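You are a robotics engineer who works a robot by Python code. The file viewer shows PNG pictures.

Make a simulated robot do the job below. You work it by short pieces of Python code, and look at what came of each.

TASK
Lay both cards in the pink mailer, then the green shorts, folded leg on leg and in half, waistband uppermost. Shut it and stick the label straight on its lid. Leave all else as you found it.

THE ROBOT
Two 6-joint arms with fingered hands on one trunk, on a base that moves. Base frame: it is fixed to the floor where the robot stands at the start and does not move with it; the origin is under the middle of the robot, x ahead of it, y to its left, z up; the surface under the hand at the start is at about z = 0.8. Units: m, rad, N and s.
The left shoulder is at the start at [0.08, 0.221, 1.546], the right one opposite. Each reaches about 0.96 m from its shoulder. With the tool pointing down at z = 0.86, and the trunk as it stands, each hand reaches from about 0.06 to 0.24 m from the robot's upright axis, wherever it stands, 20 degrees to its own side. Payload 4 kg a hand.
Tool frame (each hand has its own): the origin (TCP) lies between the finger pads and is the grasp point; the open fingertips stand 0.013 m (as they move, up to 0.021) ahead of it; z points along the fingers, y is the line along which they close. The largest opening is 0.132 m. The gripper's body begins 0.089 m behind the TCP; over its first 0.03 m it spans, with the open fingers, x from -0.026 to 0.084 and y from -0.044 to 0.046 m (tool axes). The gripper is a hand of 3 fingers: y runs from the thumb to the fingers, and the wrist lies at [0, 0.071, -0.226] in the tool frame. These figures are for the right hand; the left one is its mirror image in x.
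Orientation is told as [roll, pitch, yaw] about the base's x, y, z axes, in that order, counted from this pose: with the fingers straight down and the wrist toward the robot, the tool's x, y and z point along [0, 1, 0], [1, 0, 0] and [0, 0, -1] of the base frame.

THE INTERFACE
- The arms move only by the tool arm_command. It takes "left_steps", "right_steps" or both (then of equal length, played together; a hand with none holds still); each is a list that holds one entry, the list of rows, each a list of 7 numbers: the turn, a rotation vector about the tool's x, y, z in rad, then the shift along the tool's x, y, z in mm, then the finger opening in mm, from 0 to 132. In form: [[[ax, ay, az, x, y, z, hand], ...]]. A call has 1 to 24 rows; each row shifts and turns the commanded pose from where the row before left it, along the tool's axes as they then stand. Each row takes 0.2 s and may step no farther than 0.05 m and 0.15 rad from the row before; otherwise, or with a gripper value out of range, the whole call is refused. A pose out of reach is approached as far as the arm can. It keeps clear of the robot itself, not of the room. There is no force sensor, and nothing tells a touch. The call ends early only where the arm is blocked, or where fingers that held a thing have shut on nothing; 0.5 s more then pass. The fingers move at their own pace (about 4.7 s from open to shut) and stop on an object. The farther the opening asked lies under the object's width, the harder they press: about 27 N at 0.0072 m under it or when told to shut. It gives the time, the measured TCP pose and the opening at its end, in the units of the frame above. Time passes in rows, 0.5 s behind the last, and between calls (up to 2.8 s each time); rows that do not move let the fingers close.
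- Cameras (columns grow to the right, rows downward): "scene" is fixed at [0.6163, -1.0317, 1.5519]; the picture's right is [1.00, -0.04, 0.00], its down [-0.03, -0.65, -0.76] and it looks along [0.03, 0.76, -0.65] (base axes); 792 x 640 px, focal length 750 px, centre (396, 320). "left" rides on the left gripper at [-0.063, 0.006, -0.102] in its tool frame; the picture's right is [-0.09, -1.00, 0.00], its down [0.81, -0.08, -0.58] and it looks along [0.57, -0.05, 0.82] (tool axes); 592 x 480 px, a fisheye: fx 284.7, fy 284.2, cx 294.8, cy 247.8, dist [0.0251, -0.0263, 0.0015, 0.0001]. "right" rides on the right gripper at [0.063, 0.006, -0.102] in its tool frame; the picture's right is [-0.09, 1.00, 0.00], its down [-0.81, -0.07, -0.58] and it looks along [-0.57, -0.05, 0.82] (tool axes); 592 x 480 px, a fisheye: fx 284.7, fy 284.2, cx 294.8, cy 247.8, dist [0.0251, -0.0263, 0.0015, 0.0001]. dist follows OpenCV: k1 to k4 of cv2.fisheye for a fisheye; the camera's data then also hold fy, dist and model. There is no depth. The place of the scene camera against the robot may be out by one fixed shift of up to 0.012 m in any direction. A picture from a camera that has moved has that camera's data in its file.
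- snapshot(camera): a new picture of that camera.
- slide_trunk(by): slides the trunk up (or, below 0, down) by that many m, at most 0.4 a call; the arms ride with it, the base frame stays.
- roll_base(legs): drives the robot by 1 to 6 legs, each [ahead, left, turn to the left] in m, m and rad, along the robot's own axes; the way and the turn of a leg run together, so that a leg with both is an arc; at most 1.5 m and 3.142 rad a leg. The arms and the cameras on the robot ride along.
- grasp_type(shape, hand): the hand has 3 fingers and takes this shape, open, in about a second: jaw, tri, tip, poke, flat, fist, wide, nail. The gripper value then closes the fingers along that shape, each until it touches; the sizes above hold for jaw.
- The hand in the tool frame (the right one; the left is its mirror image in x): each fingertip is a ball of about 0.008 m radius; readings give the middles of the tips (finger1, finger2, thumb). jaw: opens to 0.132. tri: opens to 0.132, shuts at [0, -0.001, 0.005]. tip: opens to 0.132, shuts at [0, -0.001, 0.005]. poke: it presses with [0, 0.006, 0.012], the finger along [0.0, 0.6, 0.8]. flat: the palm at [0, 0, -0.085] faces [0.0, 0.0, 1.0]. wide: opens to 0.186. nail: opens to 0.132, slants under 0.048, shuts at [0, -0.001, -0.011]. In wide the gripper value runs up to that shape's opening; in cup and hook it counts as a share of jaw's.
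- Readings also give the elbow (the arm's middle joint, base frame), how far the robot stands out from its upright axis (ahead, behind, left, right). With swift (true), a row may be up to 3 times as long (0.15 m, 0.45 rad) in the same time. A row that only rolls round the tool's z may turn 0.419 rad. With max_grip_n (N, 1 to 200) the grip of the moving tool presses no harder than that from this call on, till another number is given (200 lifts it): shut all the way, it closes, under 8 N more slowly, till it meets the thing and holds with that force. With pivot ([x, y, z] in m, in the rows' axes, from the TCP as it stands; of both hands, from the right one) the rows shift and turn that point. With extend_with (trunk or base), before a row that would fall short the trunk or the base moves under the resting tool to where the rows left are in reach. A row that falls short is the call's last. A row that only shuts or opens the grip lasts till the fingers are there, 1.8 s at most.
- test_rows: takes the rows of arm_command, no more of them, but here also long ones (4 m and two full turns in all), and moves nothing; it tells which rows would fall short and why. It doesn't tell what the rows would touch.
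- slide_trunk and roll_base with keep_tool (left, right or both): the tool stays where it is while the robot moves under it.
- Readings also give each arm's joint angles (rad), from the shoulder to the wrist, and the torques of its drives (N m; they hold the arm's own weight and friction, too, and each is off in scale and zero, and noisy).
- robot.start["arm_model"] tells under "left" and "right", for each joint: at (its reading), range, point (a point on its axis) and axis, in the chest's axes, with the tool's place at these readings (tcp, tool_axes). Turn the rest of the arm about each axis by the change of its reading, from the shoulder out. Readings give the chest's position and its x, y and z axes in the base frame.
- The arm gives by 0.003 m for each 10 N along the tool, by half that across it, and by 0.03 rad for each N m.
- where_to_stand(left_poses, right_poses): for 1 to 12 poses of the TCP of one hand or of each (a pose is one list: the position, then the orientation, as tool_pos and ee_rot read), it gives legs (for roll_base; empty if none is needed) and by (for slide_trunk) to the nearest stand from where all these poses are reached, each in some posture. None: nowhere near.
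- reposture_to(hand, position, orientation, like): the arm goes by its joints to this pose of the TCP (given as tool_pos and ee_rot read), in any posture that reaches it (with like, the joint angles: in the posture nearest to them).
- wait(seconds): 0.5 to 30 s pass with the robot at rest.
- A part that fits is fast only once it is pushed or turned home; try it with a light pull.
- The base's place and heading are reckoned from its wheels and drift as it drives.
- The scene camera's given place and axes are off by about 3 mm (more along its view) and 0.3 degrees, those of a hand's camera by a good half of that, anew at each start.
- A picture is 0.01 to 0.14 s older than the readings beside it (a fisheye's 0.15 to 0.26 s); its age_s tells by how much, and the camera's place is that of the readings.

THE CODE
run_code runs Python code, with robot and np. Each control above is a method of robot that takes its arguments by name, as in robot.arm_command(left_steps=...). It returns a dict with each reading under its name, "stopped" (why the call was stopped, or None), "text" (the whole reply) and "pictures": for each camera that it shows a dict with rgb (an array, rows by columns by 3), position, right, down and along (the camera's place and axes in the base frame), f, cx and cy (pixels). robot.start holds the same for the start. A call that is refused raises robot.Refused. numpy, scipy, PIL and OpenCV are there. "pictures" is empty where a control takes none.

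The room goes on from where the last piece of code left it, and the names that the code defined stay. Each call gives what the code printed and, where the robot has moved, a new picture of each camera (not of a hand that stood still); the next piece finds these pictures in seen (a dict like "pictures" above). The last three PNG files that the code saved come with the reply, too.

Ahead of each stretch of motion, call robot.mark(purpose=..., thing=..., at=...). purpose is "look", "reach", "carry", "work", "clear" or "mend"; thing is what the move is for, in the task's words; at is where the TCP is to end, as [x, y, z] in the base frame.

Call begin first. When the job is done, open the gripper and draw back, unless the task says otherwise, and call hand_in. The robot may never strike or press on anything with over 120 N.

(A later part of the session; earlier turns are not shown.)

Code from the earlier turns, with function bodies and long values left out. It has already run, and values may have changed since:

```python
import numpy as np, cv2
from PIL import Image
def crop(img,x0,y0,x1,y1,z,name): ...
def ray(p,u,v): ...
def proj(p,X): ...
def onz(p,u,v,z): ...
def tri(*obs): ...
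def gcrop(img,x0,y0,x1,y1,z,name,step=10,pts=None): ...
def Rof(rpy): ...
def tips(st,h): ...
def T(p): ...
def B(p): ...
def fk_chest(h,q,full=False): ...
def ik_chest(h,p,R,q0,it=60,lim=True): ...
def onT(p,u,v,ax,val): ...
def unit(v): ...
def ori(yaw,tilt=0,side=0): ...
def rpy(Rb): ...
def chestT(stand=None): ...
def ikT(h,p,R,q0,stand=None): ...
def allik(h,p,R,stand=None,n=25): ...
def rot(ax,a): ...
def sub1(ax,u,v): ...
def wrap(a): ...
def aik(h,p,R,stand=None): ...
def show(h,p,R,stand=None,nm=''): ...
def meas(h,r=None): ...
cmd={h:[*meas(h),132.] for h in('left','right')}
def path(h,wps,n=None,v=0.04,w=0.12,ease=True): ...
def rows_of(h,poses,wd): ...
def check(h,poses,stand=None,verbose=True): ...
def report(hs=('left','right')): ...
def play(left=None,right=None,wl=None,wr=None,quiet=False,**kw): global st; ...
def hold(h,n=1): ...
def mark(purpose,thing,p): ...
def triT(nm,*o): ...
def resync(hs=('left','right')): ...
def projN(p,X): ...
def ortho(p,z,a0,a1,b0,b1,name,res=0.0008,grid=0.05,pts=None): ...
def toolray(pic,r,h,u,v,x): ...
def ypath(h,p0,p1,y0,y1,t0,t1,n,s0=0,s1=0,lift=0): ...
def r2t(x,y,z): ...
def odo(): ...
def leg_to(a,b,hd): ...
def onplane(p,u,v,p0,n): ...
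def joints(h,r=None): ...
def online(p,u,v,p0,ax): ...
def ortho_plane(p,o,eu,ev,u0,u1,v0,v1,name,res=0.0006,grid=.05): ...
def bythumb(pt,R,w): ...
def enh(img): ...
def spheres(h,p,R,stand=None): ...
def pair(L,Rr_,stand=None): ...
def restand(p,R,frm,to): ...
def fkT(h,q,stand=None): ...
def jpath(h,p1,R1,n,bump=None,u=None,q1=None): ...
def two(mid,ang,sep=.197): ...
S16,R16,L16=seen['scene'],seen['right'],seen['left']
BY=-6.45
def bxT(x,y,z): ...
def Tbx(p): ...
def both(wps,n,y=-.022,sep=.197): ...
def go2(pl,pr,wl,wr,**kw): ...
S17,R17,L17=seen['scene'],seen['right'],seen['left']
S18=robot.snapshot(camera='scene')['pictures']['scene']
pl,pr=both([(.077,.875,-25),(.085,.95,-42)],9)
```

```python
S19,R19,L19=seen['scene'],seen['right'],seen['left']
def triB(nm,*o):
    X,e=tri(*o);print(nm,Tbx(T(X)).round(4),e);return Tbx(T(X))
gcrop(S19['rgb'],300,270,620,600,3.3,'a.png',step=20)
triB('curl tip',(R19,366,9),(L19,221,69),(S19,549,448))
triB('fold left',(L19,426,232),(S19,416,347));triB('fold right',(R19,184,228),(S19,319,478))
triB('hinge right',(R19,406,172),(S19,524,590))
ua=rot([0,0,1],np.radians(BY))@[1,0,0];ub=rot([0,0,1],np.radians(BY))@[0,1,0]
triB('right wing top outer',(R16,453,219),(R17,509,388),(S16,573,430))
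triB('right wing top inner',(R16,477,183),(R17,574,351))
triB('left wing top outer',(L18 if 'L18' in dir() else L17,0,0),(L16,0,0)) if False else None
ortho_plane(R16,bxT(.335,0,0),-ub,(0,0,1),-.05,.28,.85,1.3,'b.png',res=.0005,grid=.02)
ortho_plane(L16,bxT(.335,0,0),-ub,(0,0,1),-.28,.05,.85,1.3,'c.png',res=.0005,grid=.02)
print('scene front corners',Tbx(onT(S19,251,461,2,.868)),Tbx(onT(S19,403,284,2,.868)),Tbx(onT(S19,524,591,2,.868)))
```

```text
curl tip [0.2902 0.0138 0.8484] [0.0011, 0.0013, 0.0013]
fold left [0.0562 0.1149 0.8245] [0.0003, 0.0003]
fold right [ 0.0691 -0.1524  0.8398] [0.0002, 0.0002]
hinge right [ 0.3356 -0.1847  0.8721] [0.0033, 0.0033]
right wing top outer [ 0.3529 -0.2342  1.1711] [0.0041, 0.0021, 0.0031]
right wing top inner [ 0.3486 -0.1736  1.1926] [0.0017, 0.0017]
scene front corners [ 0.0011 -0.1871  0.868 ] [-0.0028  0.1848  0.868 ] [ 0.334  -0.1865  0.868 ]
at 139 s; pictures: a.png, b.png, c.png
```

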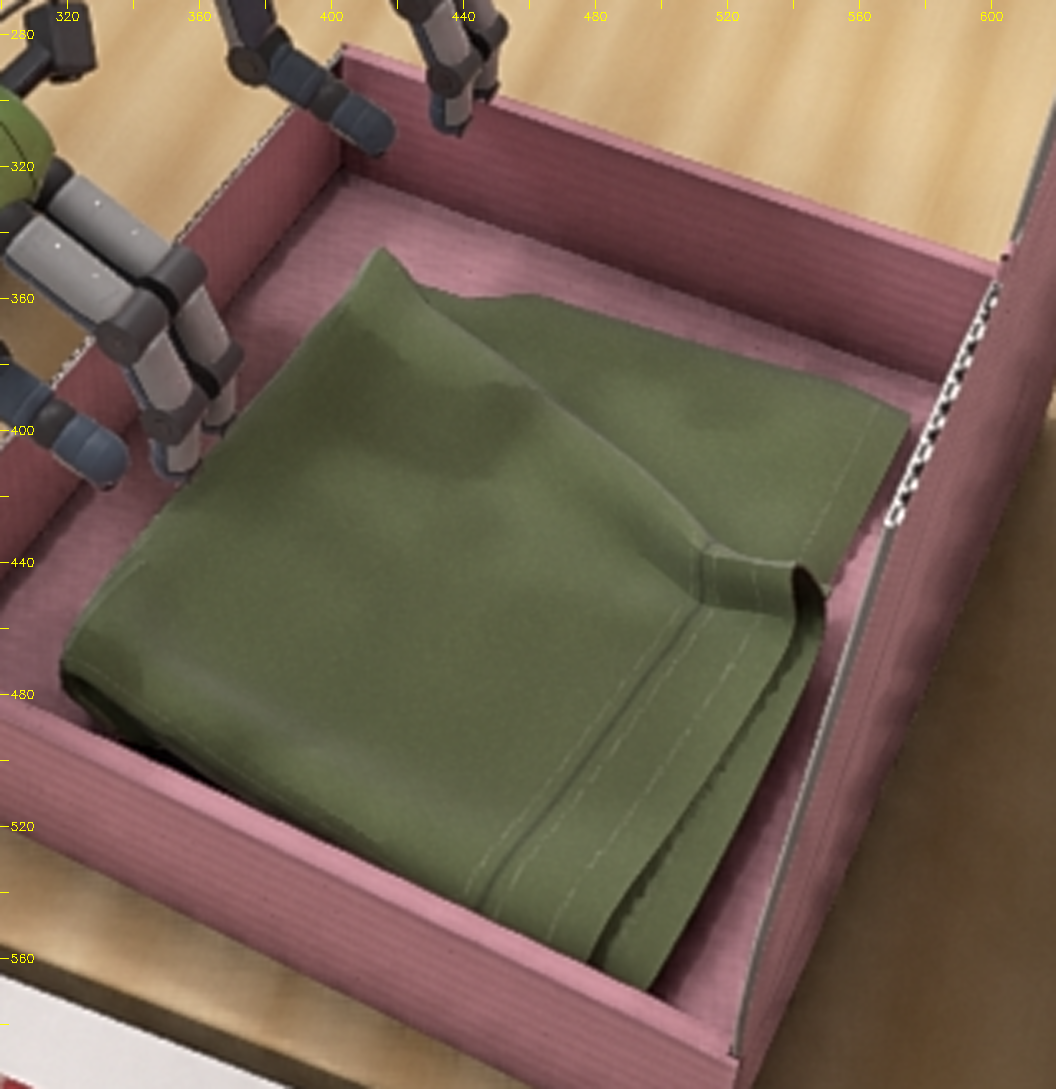

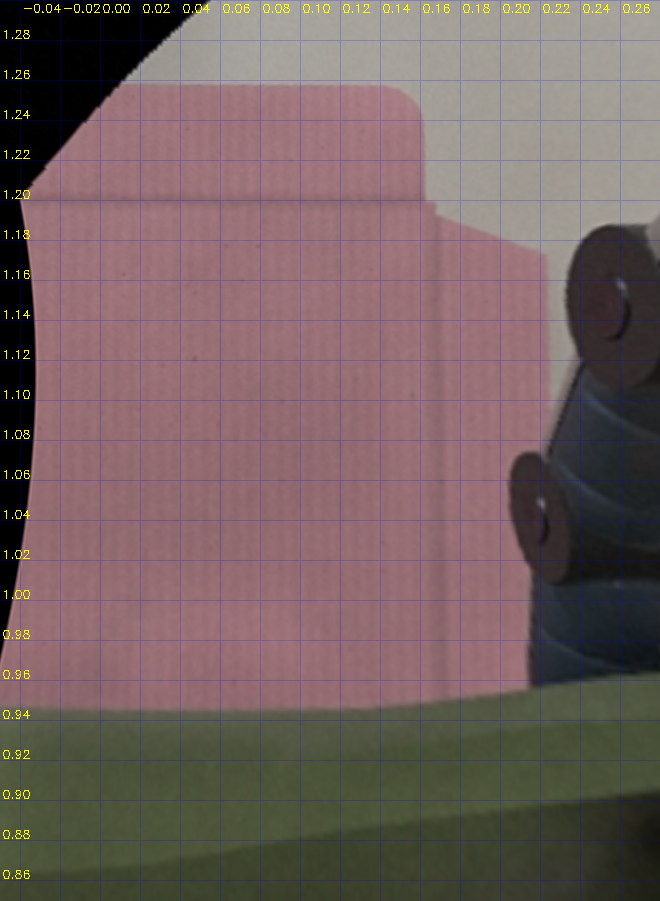

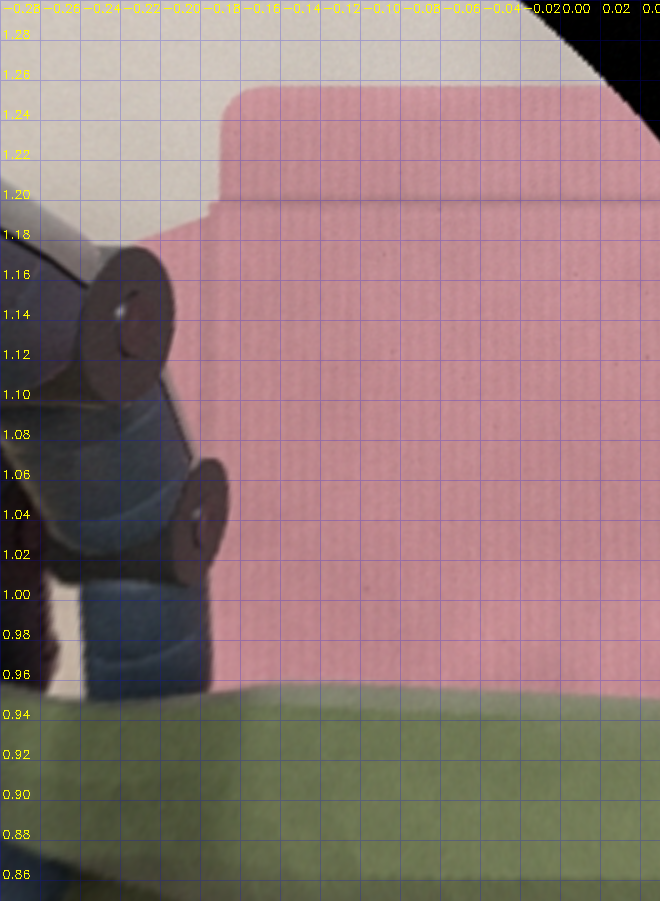

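```python
RB=rot([0,0,1],np.radians(BY))
HX,HZ,LL,WY=.333,.871,.33,.174
def lidax(al):
    a=np.radians(al);return np.array([-np.cos(a),0,np.sin(a)]),np.array([-np.sin(a),0,-np.cos(a)])
def zy(z,y):
    z=unit(z);y=unit(y-z*(z@y));return np.array([np.cross(y,z),y,z]).T
def wingpose(sg,al,th,beta=45,r=.245,w=.034,back=0,dth=0,off=0):
    er,en=lidax(al);ey=np.array([0,sg,0.]);t=np.radians(th);b=np.radians(beta)
    d=ey*np.cos(t)+en*np.sin(t);c=np.array([HX,sg*WY,HZ])+er*r+d*w
    t=np.radians(th+dth);d=ey*np.cos(t)+en*np.sin(t);m=en*np.cos(t)-ey*np.sin(t)
    z=-(er*np.cos(b)+d*np.sin(b));R=zy(z,-m)
    return bxT(*(c-z*(.005+back)-m*off)),RB@R
def byfing(pb,R,w): return (bxT(*pb)-R@[0,w/2000+.008,.005],R)
def flappt(al,th,s=.045,y=-.04,gap=.0095):
    er,en=lidax(al);t=np.radians(th);d=er*np.cos(t)+en*np.sin(t);m=en*np.cos(t)-er*np.sin(t)
    return np.array([HX,y,HZ])+er*LL+d*s-m*gap
for sd in[None,odo()+(1.58,)]:
  print(sd)
  for al,th,dth in[(58,0,0),(58,0,12),(58,50,0),(58,100,0),(42,97,0),(33,95,0)]:
    show('left',*wingpose(1,al,th,dth=dth),sd,'wing %d %d %d'%(al,th,dth))
  show('left',*wingpose(1,58,0,dth=12,back=.06),sd,'standby')
  for al,th,t in[(92.5,0,-55),(75,0,-50),(58,0,-50),(58,60,-60),(58,125,-88)]:
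    show('right',*byfing(flappt(al,th),ori(BY,t),70),sd,'flap %d %d'%(al,th))
  for al,th,dth in[(58,0,12),(58,100,0),(33,95,0)]:
    show('right',*wingpose(-1,al,th,dth=dth),sd,'wing %d %d %d'%(al,th,dth))
```

```text
None
wing 58 0 0 l q [ 0.23  0.83  0.64  0.52 -1.86 -0.64] m 0.14 D 0.704 elb [0.54 0.26 1.33] wr [0.87 0.3  1.25]
wing 58 0 12 l q [ 0.26  0.71  0.81  0.68 -1.85 -0.48] m 0.16 D 0.689 elb [0.51 0.27 1.29] wr [0.84 0.31 1.24]
wing 58 50 0 l q [ 0.26  0.3   1.25  1.09 -1.49 -0.05] m 0.51 D 0.626 elb [0.38 0.25 1.2 ] wr [0.72 0.3  1.16]
wing 58 100 0 l q [-0.05  0.04  1.44  1.5  -0.51  0.24] m 1.13 D 0.590 elb [0.29 0.22 1.18] wr [0.62 0.16 1.11]
wing 42 97 0 l q [-0.03  0.03  1.08  2.27 -0.79 -0.77] m 0.59 D 0.654 elb [0.29 0.22 1.18] wr [0.57 0.18 0.99]
wing 33 95 0 l q [-0.01  0.2   0.6   2.45 -1.14 -1.17] m 0.41 D 0.708 elb [0.35 0.22 1.19] wr [0.56 0.19 0.92]
standby l q [ 0.34  0.63  1.04  0.7  -2.01 -0.44] m -0.01 D 0.660 elb [0.48 0.29 1.27] wr [0.82 0.36 1.27]
flap 92 0 r q [-0.27  0.91  0.92 -0.07 -1.57  0.25] m 0.43 D 0.676 elb [ 0.5  -0.16  1.35] wr [ 0.83 -0.11  1.4 ]
flap 75 0 r q [-0.31  0.62  1.47 -0.06 -1.93  0.28] m 0.08 D 0.582 elb [ 0.43 -0.16  1.27] wr [ 0.73 -0.1   1.41]
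flap 58 0 r q [-0.38  0.33  1.81 -0.07 -1.98  0.34] m 0.02 D 0.503 elb [ 0.34 -0.17  1.21] wr [ 0.63 -0.09  1.36]
flap 58 60 r q [-0.43  0.14  1.88 -0.14 -1.69  0.38] m 0.31 D 0.485 elb [ 0.27 -0.18  1.18] wr [ 0.58 -0.08  1.3 ]
flap 58 125 r q [-0.46  0.03  1.57 -0.44 -0.86  0.6 ] m 1.00 D 0.562 elb [ 0.23 -0.19  1.18] wr [ 0.55 -0.08  1.15]
wing 58 0 12 r q [ 0.27  0.76  0.72  0.66 -1.83 -0.54] m 0.17 D 0.698 elb [ 0.45 -0.32  1.3 ] wr [ 0.76 -0.45  1.24]
wing 58 100 0 r q [-0.01  0.05  1.43  1.5  -0.57  0.23] m 1.14 D 0.592 elb [ 0.24 -0.21  1.18] wr [ 0.57 -0.25  1.11]
wing 33 95 0 r q [ 0.04  0.22  0.56  2.39 -1.18 -1.13] m 0.48 D 0.710 elb [ 0.3  -0.23  1.19] wr [ 0.51 -0.26  0.92]
(np.float64(0.12902306308567552), np.float64(0.022870268734533777), np.float64(-7.142932306839186), 1.58)
wing 58 0 0 l q [ 0.23  0.87  0.48  0.5  -1.76 -0.71] m 0.25 D 0.715 elb [0.55 0.26 1.37] wr [0.87 0.3  1.25]
wing 58 0 12 l q [ 0.26  0.72  0.7   0.67 -1.77 -0.54] m 0.24 D 0.700 elb [0.51 0.27 1.32] wr [0.84 0.31 1.24]
wing 58 50 0 l q [ 0.27  0.31  1.16  1.1  -1.45 -0.13] m 0.55 D 0.642 elb [0.39 0.25 1.23] wr [0.72 0.3  1.16]
wing 58 100 0 l q [-0.05  0.05  1.33  1.66 -0.51  0.05] m 1.20 D 0.611 elb [0.3  0.22 1.21] wr [0.62 0.16 1.11]
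wing 42 97 0 l q [-0.03  0.09  0.91  2.35 -0.86 -0.89] m 0.51 D 0.678 elb [0.31 0.22 1.21] wr [0.57 0.18 0.99]
wing 33 95 0 l q [-0.01  0.36  0.21  2.5  -1.31 -1.31] m 0.18 D 0.733 elb [0.4  0.21 1.24] wr [0.56 0.19 0.92]
standby l q [ 0.34  0.62  0.97  0.67 -1.95 -0.5 ] m 0.06 D 0.670 elb [0.48 0.29 1.3 ] wr [0.82 0.36 1.27]
flap 92 0 r q [-0.27  0.88  0.88 -0.07 -1.51  0.26] m 0.50 D 0.681 elb [ 0.49 -0.16  1.37] wr [ 0.83 -0.11  1.4 ]
flap 75 0 r q [-0.32  0.58  1.45 -0.05 -1.86  0.29] m 0.15 D 0.588 elb [ 0.42 -0.16  1.29] wr [ 0.73 -0.1   1.41]
flap 58 0 r q [-0.38  0.29  1.77 -0.07 -1.91  0.34] m 0.10 D 0.513 elb [ 0.32 -0.17  1.23] wr [ 0.63 -0.09  1.36]
flap 58 60 r q [-0.43  0.11  1.82 -0.14 -1.61  0.39] m 0.39 D 0.500 elb [ 0.26 -0.18  1.21] wr [ 0.58 -0.08  1.3 ]
flap 58 125 r q [-0.46  0.03  1.48 -0.47 -0.78  0.66] m 1.09 D 0.582 elb [ 0.23 -0.19  1.21] wr [ 0.55 -0.08  1.15]
wing 58 0 12 r q [ 0.27  0.79  0.56  0.65 -1.74 -0.61] m 0.27 D 0.710 elb [ 0.46 -0.32  1.35] wr [ 0.76 -0.45  1.24]
wing 58 100 0 r q [-0.01  0.06  1.32  1.64 -0.57  0.06] m 1.21 D 0.614 elb [ 0.25 -0.21  1.21] wr [ 0.57 -0.25  1.11]
wing 33 95 0 r q [ 0.05  0.36  0.21  2.43 -1.33 -1.28] m 0.18 D 0.735 elb [ 0.35 -0.23  1.24] wr [ 0.51 -0.26  0.92]
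at 139 s; pictures: none, as the robot has not moved
```

```python
WF=80
Rh=ori(BY,-58)
pr=path('right',[byfing((.22,-.05,1.16),ori(BY,-60),WF),byfing((.315,-.01,1.275),ori(BY,-60),WF),byfing((.368,0,1.283),Rh,WF),byfing((.372,0,1.247),Rh,WF)],n=19)
sb=wingpose(1,58,0,dth=28,back=.085)
pl=path('left',[(bxT(.13,.20,1.03),RB@zy([.7,-.25,-.6],[.6,.25,.7])),sb],n=19)
print(Tbx(sb[0]),[Tbx(sb[0]+sb[1]@t).round(3) for t in([-.012,.028,.005],[.012,.028,.005],[0,-.029,.004])])
mark('reach','pink mailer lid',pr[-1][0])
go2(pl,pr,40,WF)
```

```text
[0.1441 0.2642 1.1169] [array([0.167, 0.267, 1.137]), array([0.169, 0.282, 1.119]), array([0.125, 0.248, 1.102])]
left n 19 min margin 0.05 maxD 0.618 min elbow z 1.19 max dq 0.06 j6 range -1.96 -1.57 end [ 0.4   0.44  1.3   0.91 -1.96 -0.21]
right n 19 min margin 0.32 maxD 0.693 min elbow z 1.19 max dq 0.21 j6 range -1.69 -1.44 end [-0.33  0.96  0.78 -0.1  -1.44  0.31]
clear 0.022
left p [0.8271 0.1985 1.1169] err [ 0.5  2.  -0. ] roterr [-0.     0.004 -0.005] w 0.039 q [ 0.41  0.43  1.32  0.91 -1.97 -0.2 ] tq [0.38, 17.75, 1.17, 8.82, 0.72, 0.18, -0.18]
right p [ 0.995  -0.0861  1.2096] err [1.1 2.2 0.7] roterr [-0.002 -0.004 -0.003] w 0.0809 q [-0.33  0.95  0.82 -0.1  -1.46  0.32] tq [-1.18, 26.24, 0.94, 6.64, -0.08, 0.28, 0.1]
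t 143.8 stopped None chest [0.135 0.023 1.551]
at 144 s; pictures: scene, right, left
```

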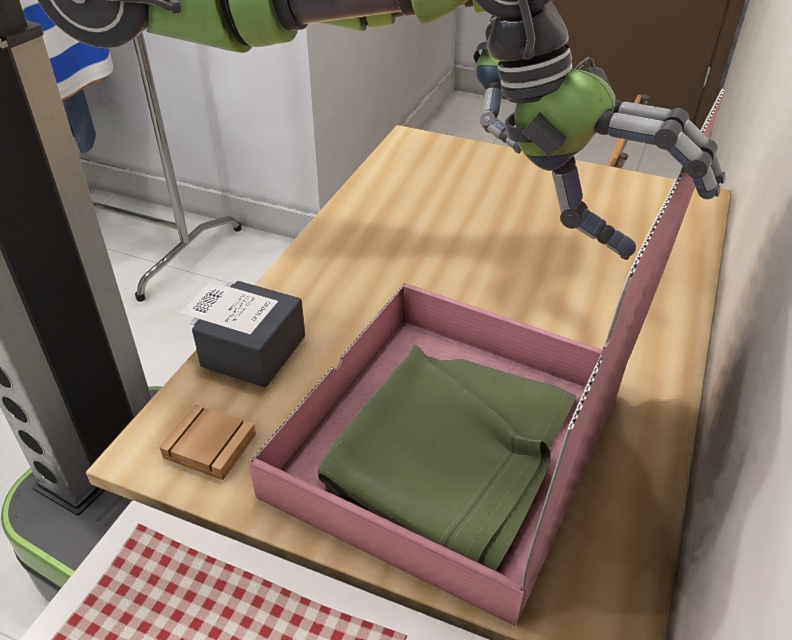

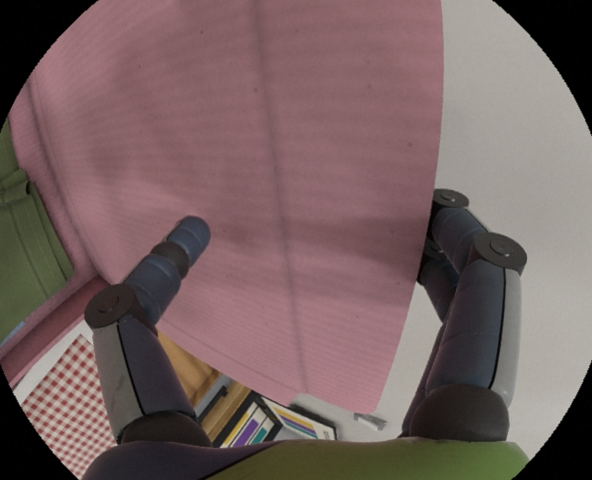

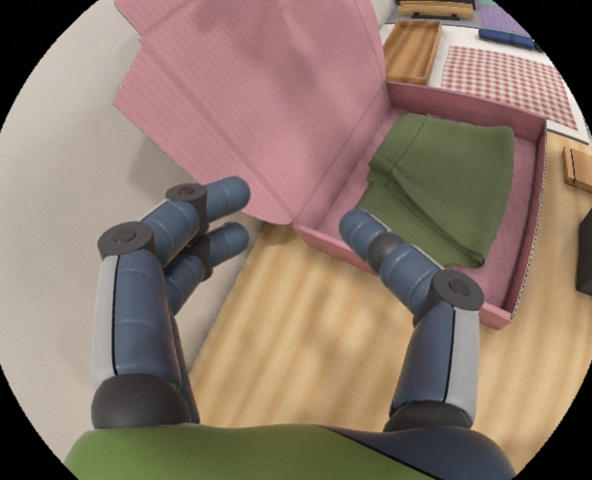

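```python
S20,R20,L20=seen['scene'],seen['right'],seen['left']
pr=path('right',[byfing(flappt(al,0,s=.047,y=0,gap=.011),Rh,WF) for al in(88,80,72,65,58)],n=13)
check('right',pr);print(min(pair(cmd['left'][:2],b)[0] for b in pr))
mark('work','pink mailer lid',pr[-1][0])
play(right=pr,wr=WF)
L21=robot.snapshot(camera='left')['pictures']['left'];Image.fromarray(L21['rgb']).resize((1184,960),Image.LANCZOS).save('a.png')
```

```text
right n 13 min margin 0.20 maxD 0.683 min elbow z 1.20 max dq 0.13 j6 range -1.81 -1.48 end [-0.48  0.29  1.8  -0.14 -1.8   0.42]
0.17934186881371647
right p [ 0.7661 -0.0603  1.1594] err [0.2 2.2 0.9] roterr [-0.002 -0.002 -0.003] w 0.0809 q [-0.49  0.29  1.81 -0.15 -1.81  0.42] tq [-1.2, 15.18, 1.2, 5.3, 0.15, 0.26, 0.03]
t 147.5 stopped None chest [0.134 0.023 1.551]
at 148 s; pictures: scene, right, a.png
```

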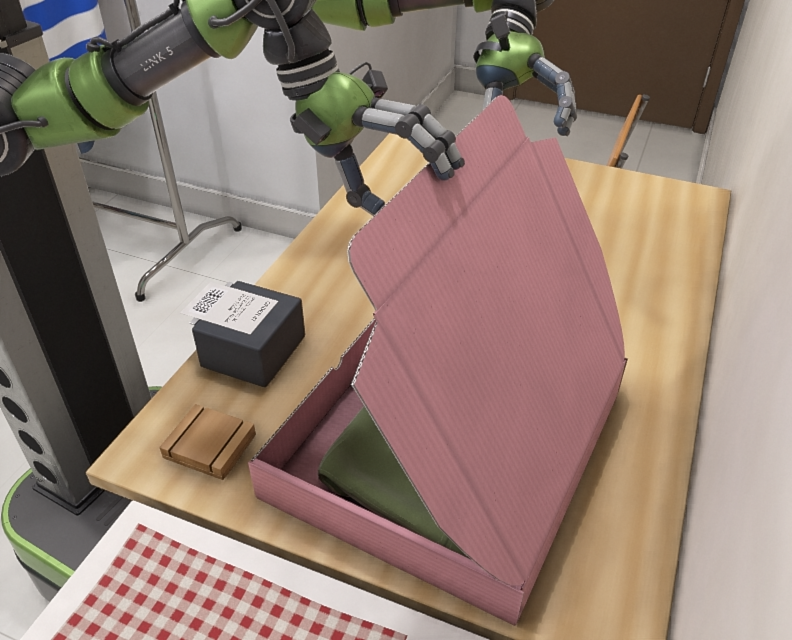

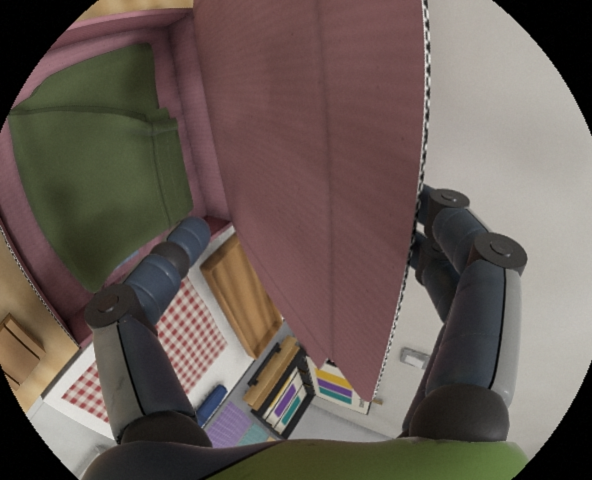

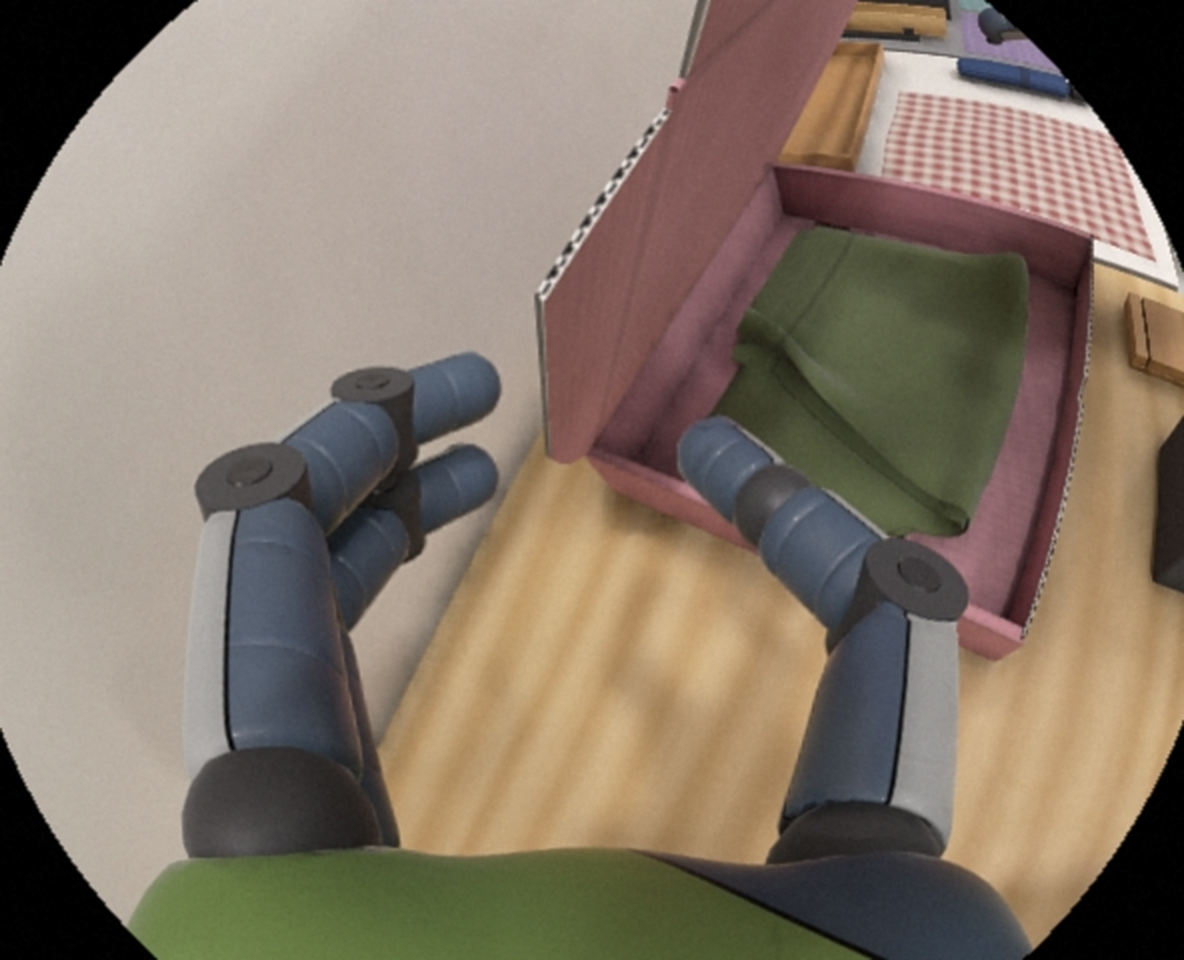

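```python
S21,R21=seen['scene'],seen['right']
def lidco(p):
    v=p-[HX,0,HZ];return 'alpha %.1f r %.3f y %.3f'%(np.degrees(np.arctan2(v[2],-v[0])),np.hypot(v[0],v[2]),v[1])
print(lidco(triB('L wing outer top',(S21,556,139),(L21,270,147))))
print(lidco(triB('L crease top',(S21,527,138),(L21,337,43))))
print(lidco(triB('R crease top',(S21,376,314),(R21,326,361))))
print(lidco(triB('L wing top (vertical lid)',(L20,114,105),(L17,46,375))))
triB('hinge left',(S21,626,359),(L21,296,228));triB('front left',(L21,511,319),(L16,515,293))
print(Tbx(onT(L21,511,319,2,.869)),Tbx(onT(L21,546,119,2,.869)))
def drawlid(p,name,al,thl=0,thr=0,tht=0,z=1.5):
    er,en=lidax(al);O=np.array([HX,0,HZ]);ey=np.array([0,1.,0]);segs=[]
    c=lambda r,y:O+er*r+ey*y
    segs+=[(c(0,WY),c(LL,WY)),(c(0,-WY),c(LL,-WY)),(c(LL,WY),c(LL,-WY)),(c(0,WY),c(0,-WY))]
    for sg,th in((1,thl),(-1,thr)):
        d=ey*sg*np.cos(np.radians(th))+en*np.sin(np.radians(th));P=[c(r,sg*WY)+d*w for r,w in[(.322,0),(.302,.058),(.14,.058),(.075,.042),(.022,.019),(.004,.005)]];segs+=list(zip(P,P[1:]))
    d=er*np.cos(np.radians(tht))+en*np.sin(np.radians(tht));P=[c(LL,y)+d*w for y,w in[(.168,0),(.168,.04),(.15,.058),(-.15,.058),(-.168,.04),(-.168,0)]];segs+=list(zip(P,P[1:]))
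    P=[np.array([x,y,.869]) for x,y in[(HX,.188),(0,.188),(0,-.188),(HX,-.188)]];segs+=list(zip(P,P[1:]))
    im=cv2.resize(np.asarray(p['rgb']).astype(np.uint8),None,fx=z,fy=z,interpolation=cv2.INTER_CUBIC)
    for a,b in segs:
        for t in np.linspace(0,1,max(3,int(np.linalg.norm(b-a)/.01))):
            q=(proj(p,B(bxT(*(a+(b-a)*t))))+.5)*z
            if np.all(np.abs(q)<4000): cv2.circle(im,(int(q[0]),int(q[1])),1,(0,255,255),-1)
    Image.fromarray(im).save(name)
drawlid(S21,'a.png',58.5);drawlid(L21,'b.png',58.5,z=2)
```

```text
L wing outer top [0.1794 0.2327 1.1261] [0.0007, 0.0007]
alpha 59.0 r 0.298 y 0.233
L crease top [0.1632 0.1725 1.1505] [0.0009, 0.0009]
alpha 58.7 r 0.327 y 0.172
R crease top [ 0.1622 -0.1756  1.1468] [0.0027, 0.0027]
alpha 58.2 r 0.324 y -0.176
L wing top (vertical lid) [0.3871 0.2194 1.1841] [0.0243, 0.0243]
alpha 99.8 r 0.318 y 0.219
hinge left [0.3286 0.189  0.8648] [0.001, 0.001]
front left [0.0003 0.1852 0.8731] [0.0, 0.0]
[-0.0006  0.1839  0.869 ] [ 0.0035 -0.188   0.869 ]
at 148 s; pictures: a.png, b.png
```

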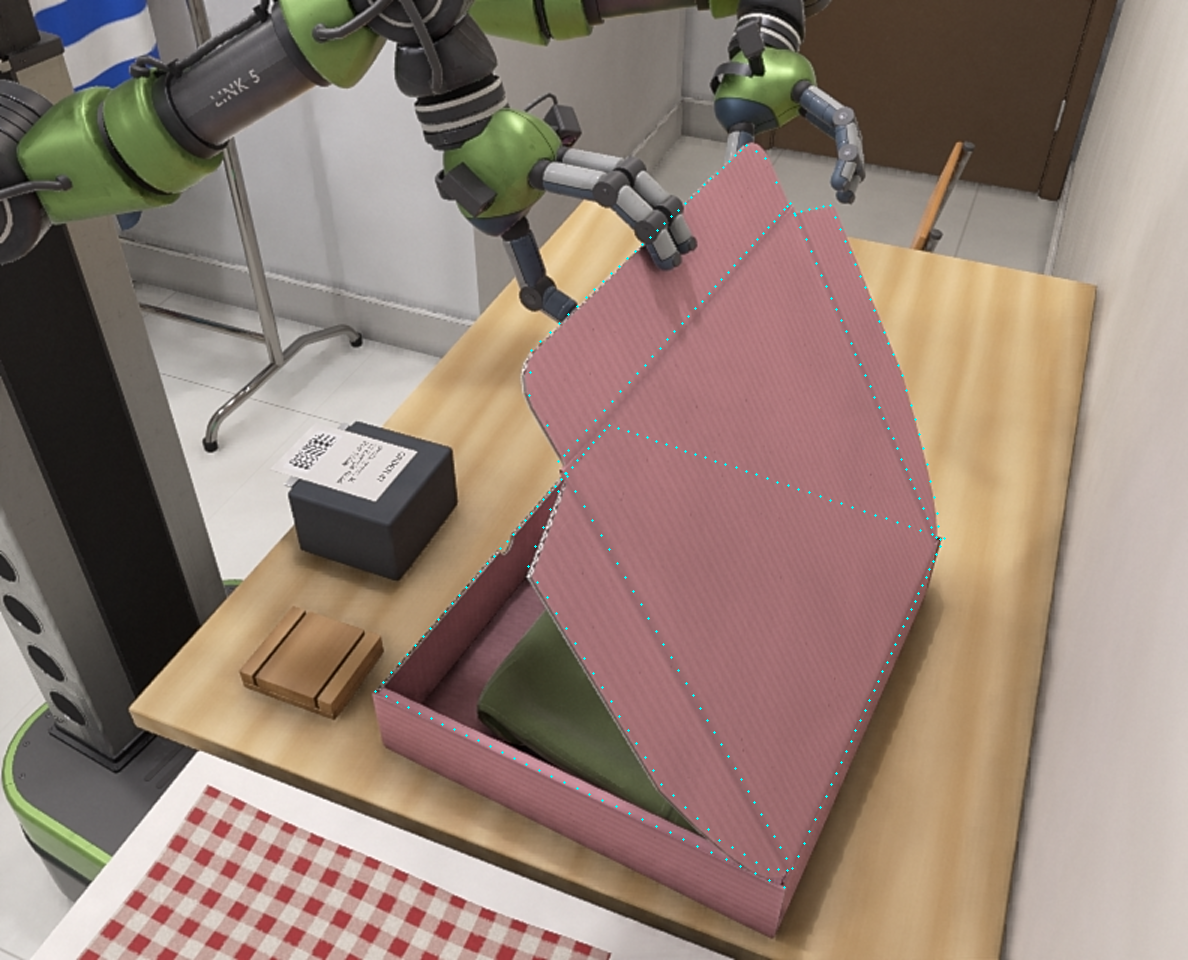

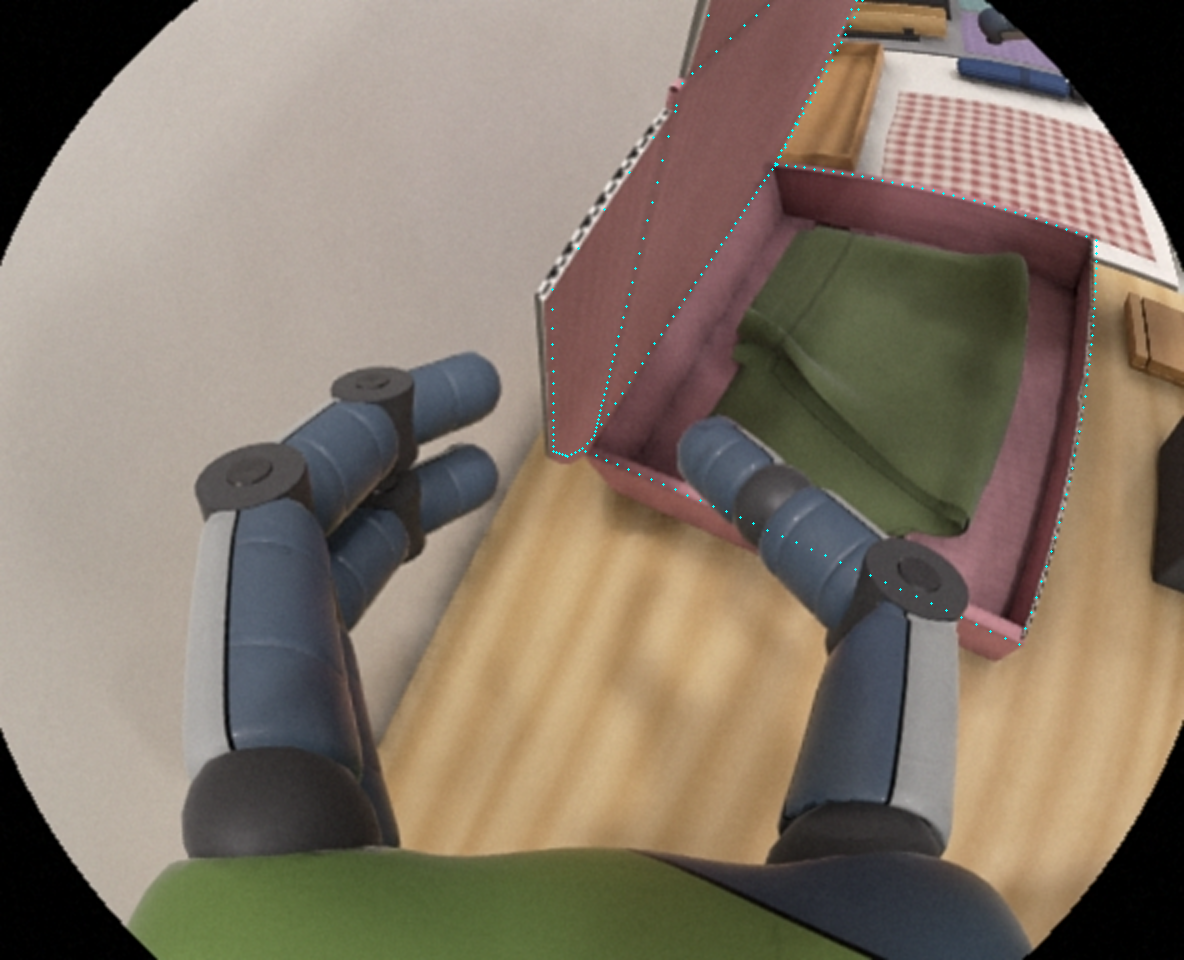

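```python
resync();AL=58.7
pl=path('left',[wingpose(1,AL,0,dth=12,back=.04),wingpose(1,AL,0,dth=3)],n=8)
check('left',pl);mark('reach','pink mailer side flap',pl[-1][0])
play(left=pl,wl=[38,36,34,32,30,26,22,18])
play(left=hold('left',1),wl=0,max_grip_n=15)
pl=path('left',[wingpose(1,AL,th,dth=3) for th in range(10,61,10)],n=11)
check('left',pl);print(min(pair(a,cmd['right'][:2])[0] for a in pl))
mark('work','pink mailer side flap',wingpose(1,AL,100)[0])
play(left=pl,wl=0)
S22=robot.snapshot(camera='scene')['pictures']['scene'];L22=robot.snapshot(camera='left')['pictures']['left']
drawlid(S22,'a.png',AL,60);drawlid(L22,'b.png',AL,60,z=2)
```

```text
left n 8 min margin 0.02 maxD 0.703 min elbow z 1.23 max dq 0.12 j6 range -1.98 -1.87 end [ 0.23  0.82  0.66  0.56 -1.87 -0.6 ]
left p [0.8798 0.1375 1.083 ] err [-0.1  0.  -0.3] roterr [ 0.    -0.     0.001] w 0.0164 q [ 0.23  0.79  0.71  0.56 -1.88 -0.59] tq [-0.23, 23.92, 1.19, 8.28, 0.51, 0.04, -0.15]
t 149.7 stopped None chest [0.135 0.023 1.551]
left p [0.8797 0.1368 1.0821] err [-0.2 -0.7 -1.2] roterr [ 0.001 -0.     0.   ] w 0.0 q [ 0.23  0.79  0.71  0.56 -1.88 -0.59] tq [0.92, 24.99, 1.25, 9.92, 0.79, 0.34, -0.15]
t 151.1 stopped None chest [0.135 0.023 1.551]
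left n 11 min margin 0.14 maxD 0.698 min elbow z 1.19 max dq 0.10 j6 range -1.87 -1.29 end [ 0.22  0.21  1.34  1.19 -1.29  0.08]
0.12213456748946072
left p [0.8496 0.1231 1.0683] err [-0.7  1.3  1.9] roterr [ 0.003 -0.007  0.004] w 0.0 q [ 0.22  0.2   1.36  1.19 -1.3   0.08] tq [-1.35, 11.97, 1.12, 7.18, 0.65, -0.13, 0.29]
t 153.9 stopped None chest [0.133 0.023 1.551]
at 154 s; pictures: scene, left, a.png, b.png
```

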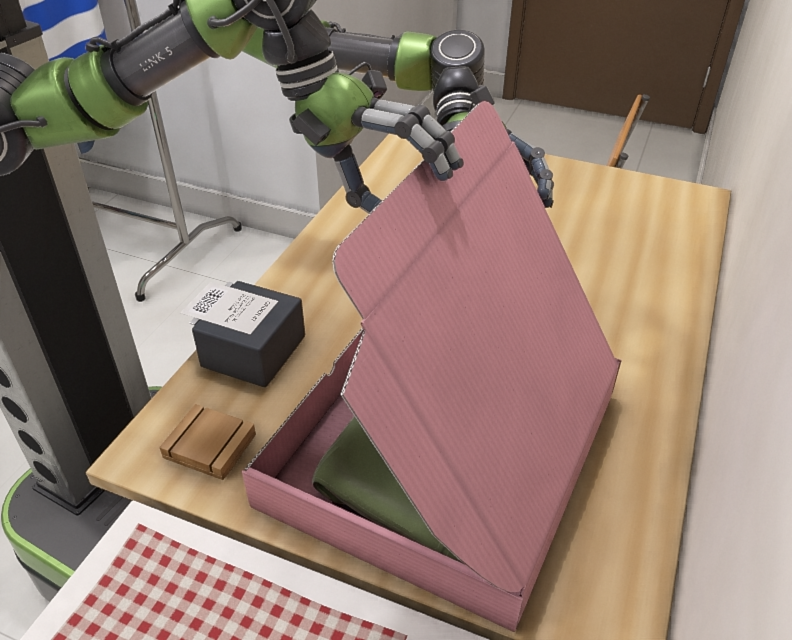

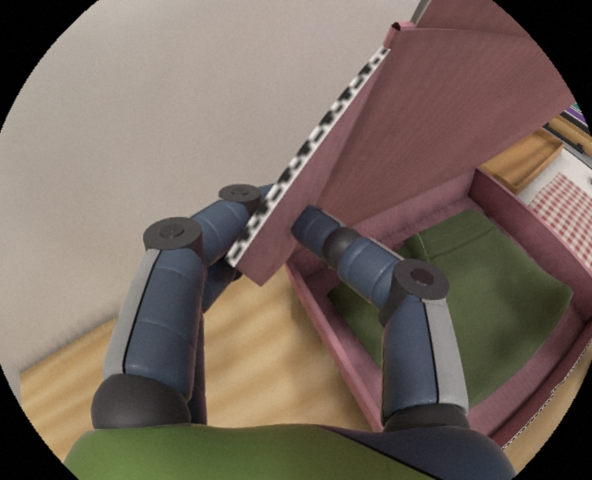

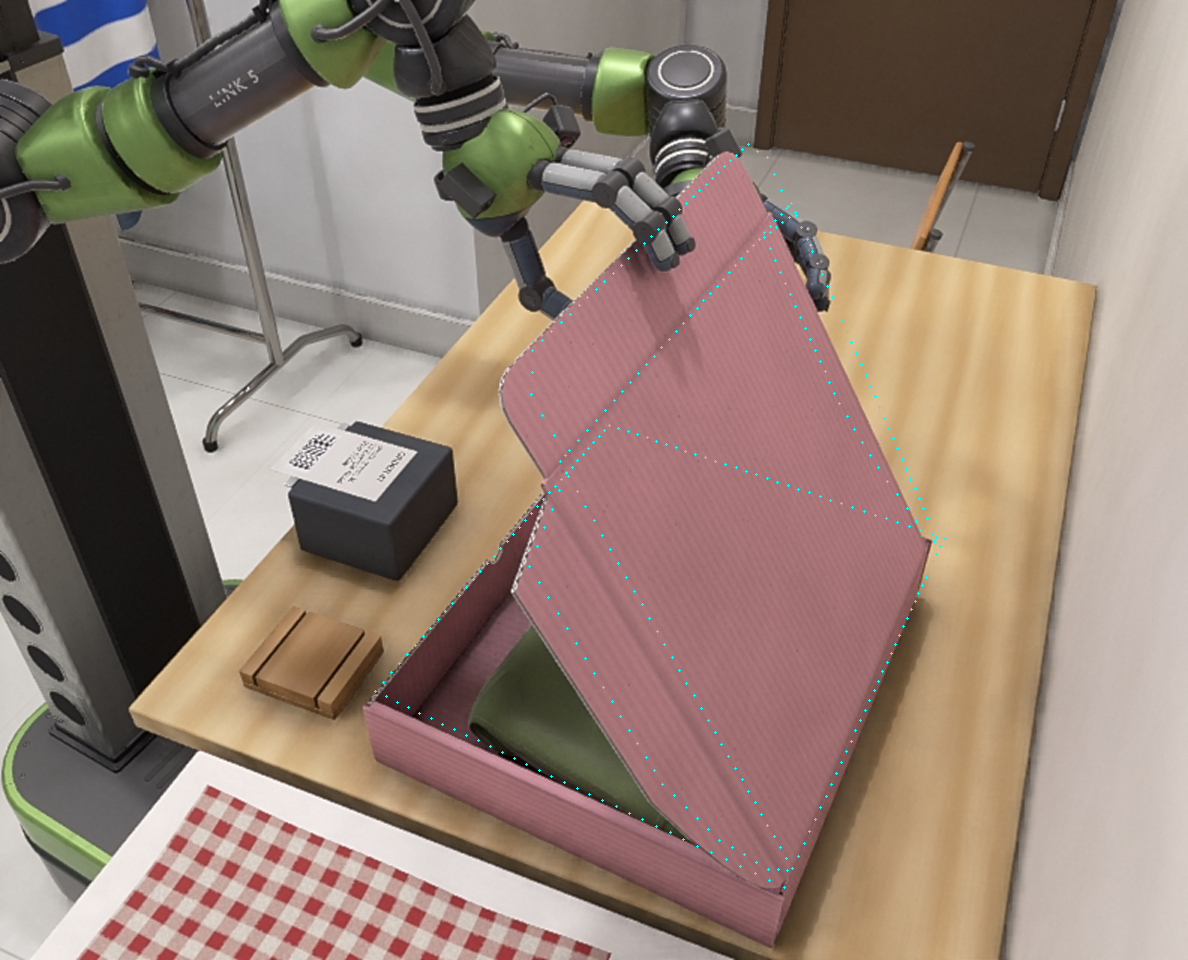

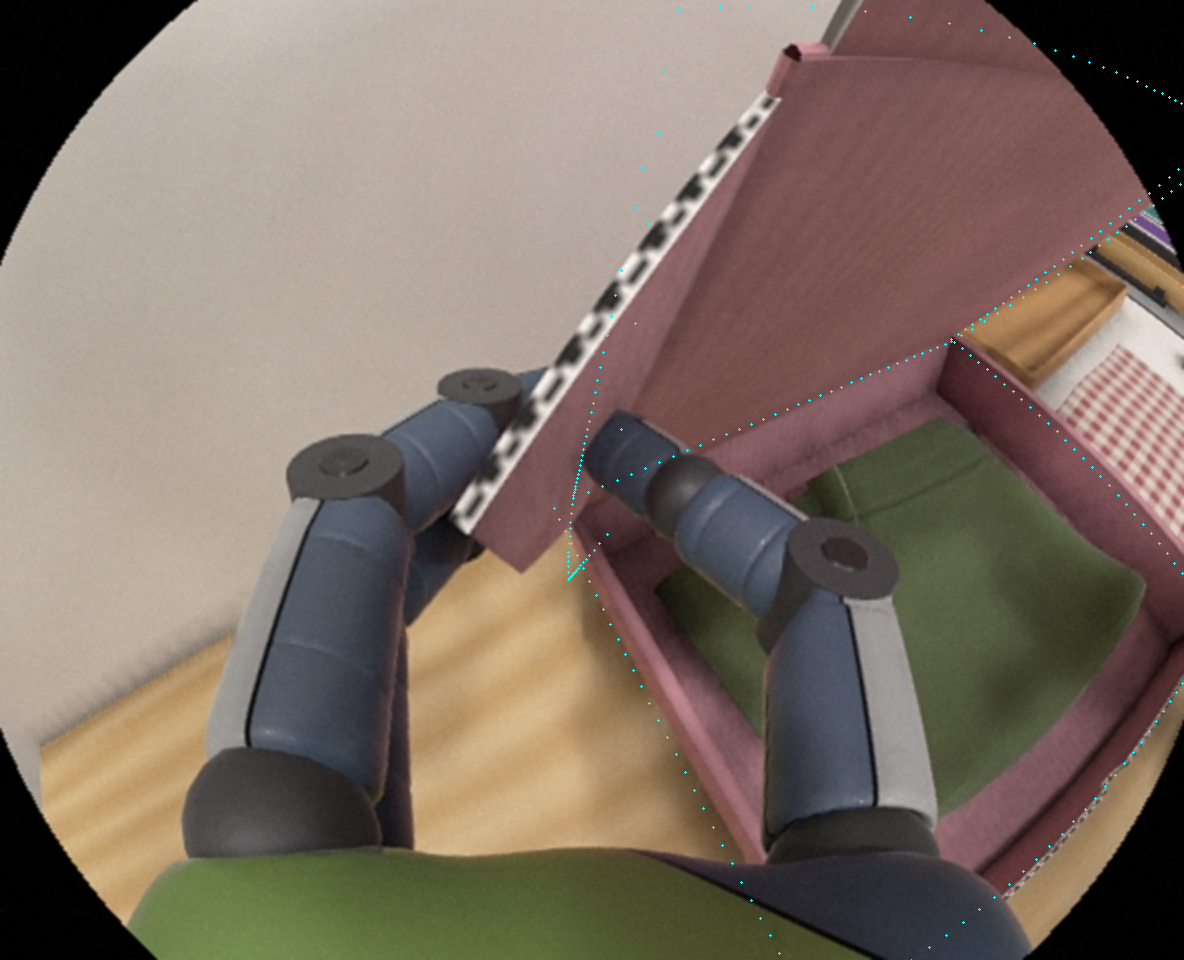

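```python
from scipy.optimize import least_squares
def boxpts(P):
    dx,dy,dyaw,al,thl,thr,tht=P[:7];er,en=lidax(al);O=np.array([HX,0,HZ]);ey=np.array([0,1.,0]);c=lambda r,y:O+er*r+ey*y
    wd=lambda sg,th:ey*sg*np.cos(np.radians(th))+en*np.sin(np.radians(th));td=er*np.cos(np.radians(tht))+en*np.sin(np.radians(tht))
    D=dict(FR=[0,-.188,.869],FL=[0,.188,.869],BR=[HX,-.188,.869],BL=[HX,.188,.869],FRb=[0,-.188,.8],BRb=[HX+.001,-.188,.8],FLb=[0,.188,.8],HR=[HX-.001,-.178,.871],HL=[HX-.001,.178,.871],
      CL=c(.328,WY),CR=c(.328,-WY),WL=c(.30,WY)+wd(1,thl)*.058,WR=c(.30,-WY)+wd(-1,thr)*.058,TL=c(LL,.15)+td*.058,TR=c(LL,-.15)+td*.058)
    Rz=rot([0,0,1],np.radians(dyaw));piv=np.array([0,-.188,.8]);Rx=rot([1,0,0],np.radians(P[7])) if len(P)>7 else np.eye(3)
    return {k:bxT(*(Rz@(Rx@(np.array(v)-piv)+piv)+[dx,dy,0])) for k,v in D.items()}
def fitbox(obs,P0,tilt=False):
    P0=np.array(list(P0)+([0] if tilt else []),float)
    def f(P):
        D=boxpts(P);r=[]
        for pic,k,u,v in obs:
            o,d=ray(pic,u,v);X=B(D[k])-o;r+=list((X-d*(X@d))*1000)
        return np.r_[r,(P-P0)[3:7]*.003]
    s_=least_squares(f,P0,x_scale=[.001,.001,.3,.3,1,1,1]+([.3] if tilt else []));e=np.linalg.norm(s_.fun[:-4].reshape(-1,3),axis=1)
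    print('fit dx,dy,dyaw,al,thl,thr,tht',s_.x.round(4),'res mm',e.round(1));return s_.x
F0=fitbox([(S21,'FR',250,461),(S21,'BR',523,592),(S21,'BL',626,359),(S21,'WR',353,385),(S21,'CR',376,314),(S21,'CL',527,138),(S21,'WL',556,139),(L21,'WL',270,147),(L21,'CL',337,43),(L21,'FL',511,319),(L21,'HR',387,83)],[0,0,0,58,0,0,0],True)
F1=fitbox([(S22,'FR',244,470.5),(S22,'BR',520,595),(S22,'BL',620.5,360),(S22,'WR',342,394.5),(S22,'CR',362,324),(S22,'CL',513,142),(S22,'FRb',248,505),(S22,'BRb',516.5,630),(L22,'CL',397.5,26),(L22,'WL',231,264),(L22,'HR',476.5,169),(L22,'BL',285,264)],[0,0,0,58,30,0,0],True)
```

```text
fit dx,dy,dyaw,al,thl,thr,tht [ 0.0002 -0.0039  0.3741 58.9473 -2.4655  3.3561  0.     -0.2351] res mm [2.9 1.  2.3 3.4 3.2 0.8 0.9 2.7 1.1 1.  1.3]
fit dx,dy,dyaw,al,thl,thr,tht [-0.0049 -0.0167  1.8556 57.7636 26.1162  4.9964  0.     -0.3603] res mm [2.6 1.8 1.9 5.3 6.5 1.9 3.3 2.  3.3 2.2 3.5 6.6]
at 154 s; pictures: none, as the robot has not moved
```

```python
for th,d in[(60,20),(60,35),(80,35),(100,35),(110,35)]:
    L=wingpose(1,AL,th,dth=d);show('left',*L,nm='%d %d'%(th,d))
    print('   clear',[round(pair(L,byfing(flappt(58,0,s=.047,y=y,gap=.011),Rh,WF))[0],3) for y in(0,-.04,-.08)])
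gcrop(L22['rgb'],170,150,380,320,5,'a.png')
p,R=meas('left');D=boxpts(F1);print('wing corner in tool',R.T@(D['WL']-p),'crease top',R.T@(D['CL']-p))
```

```text
60 20 l q [ 0.14  0.11  1.41  1.31 -0.99  0.19] m 1.02 D 0.597 elb [0.32 0.23 1.18] wr [0.66 0.24 1.13]
   clear [np.float64(0.117), np.float64(0.151), np.float64(0.185)]
60 35 l q [ 0.04  0.06  1.44  1.41 -0.68  0.27] m 1.13 D 0.590 elb [0.3  0.23 1.18] wr [0.63 0.2  1.12]
   clear [np.float64(0.102), np.float64(0.132), np.float64(0.165)]
80 35 l q [-0.14  0.05  1.44  1.66 -0.21  0.24] m 1.13 D 0.590 elb [0.29 0.22 1.18] wr [0.61 0.13 1.11]
   clear [np.float64(0.075), np.float64(0.1), np.float64(0.13)]
100 35 l q [-0.31  0.12  1.37 -1.79 -0.25 -2.39] m 0.62 D 0.604 elb [0.31 0.2  1.18] wr [0.62 0.06 1.12]
   clear [np.float64(0.041), np.float64(0.057), np.float64(0.082)]
110 35 l q [-0.37  0.18  1.31 -1.67 -0.46 -2.4 ] m 0.60 D 0.615 elb [0.33 0.18 1.19] wr [0.63 0.02 1.12]
   clear [np.float64(0.013), np.float64(0.029), np.float64(0.05)]
wing corner in tool [-0.0244  0.0153 -0.0509] crease top [-0.0775 -0.0183 -0.0368]
at 154 s; pictures: a.png
```

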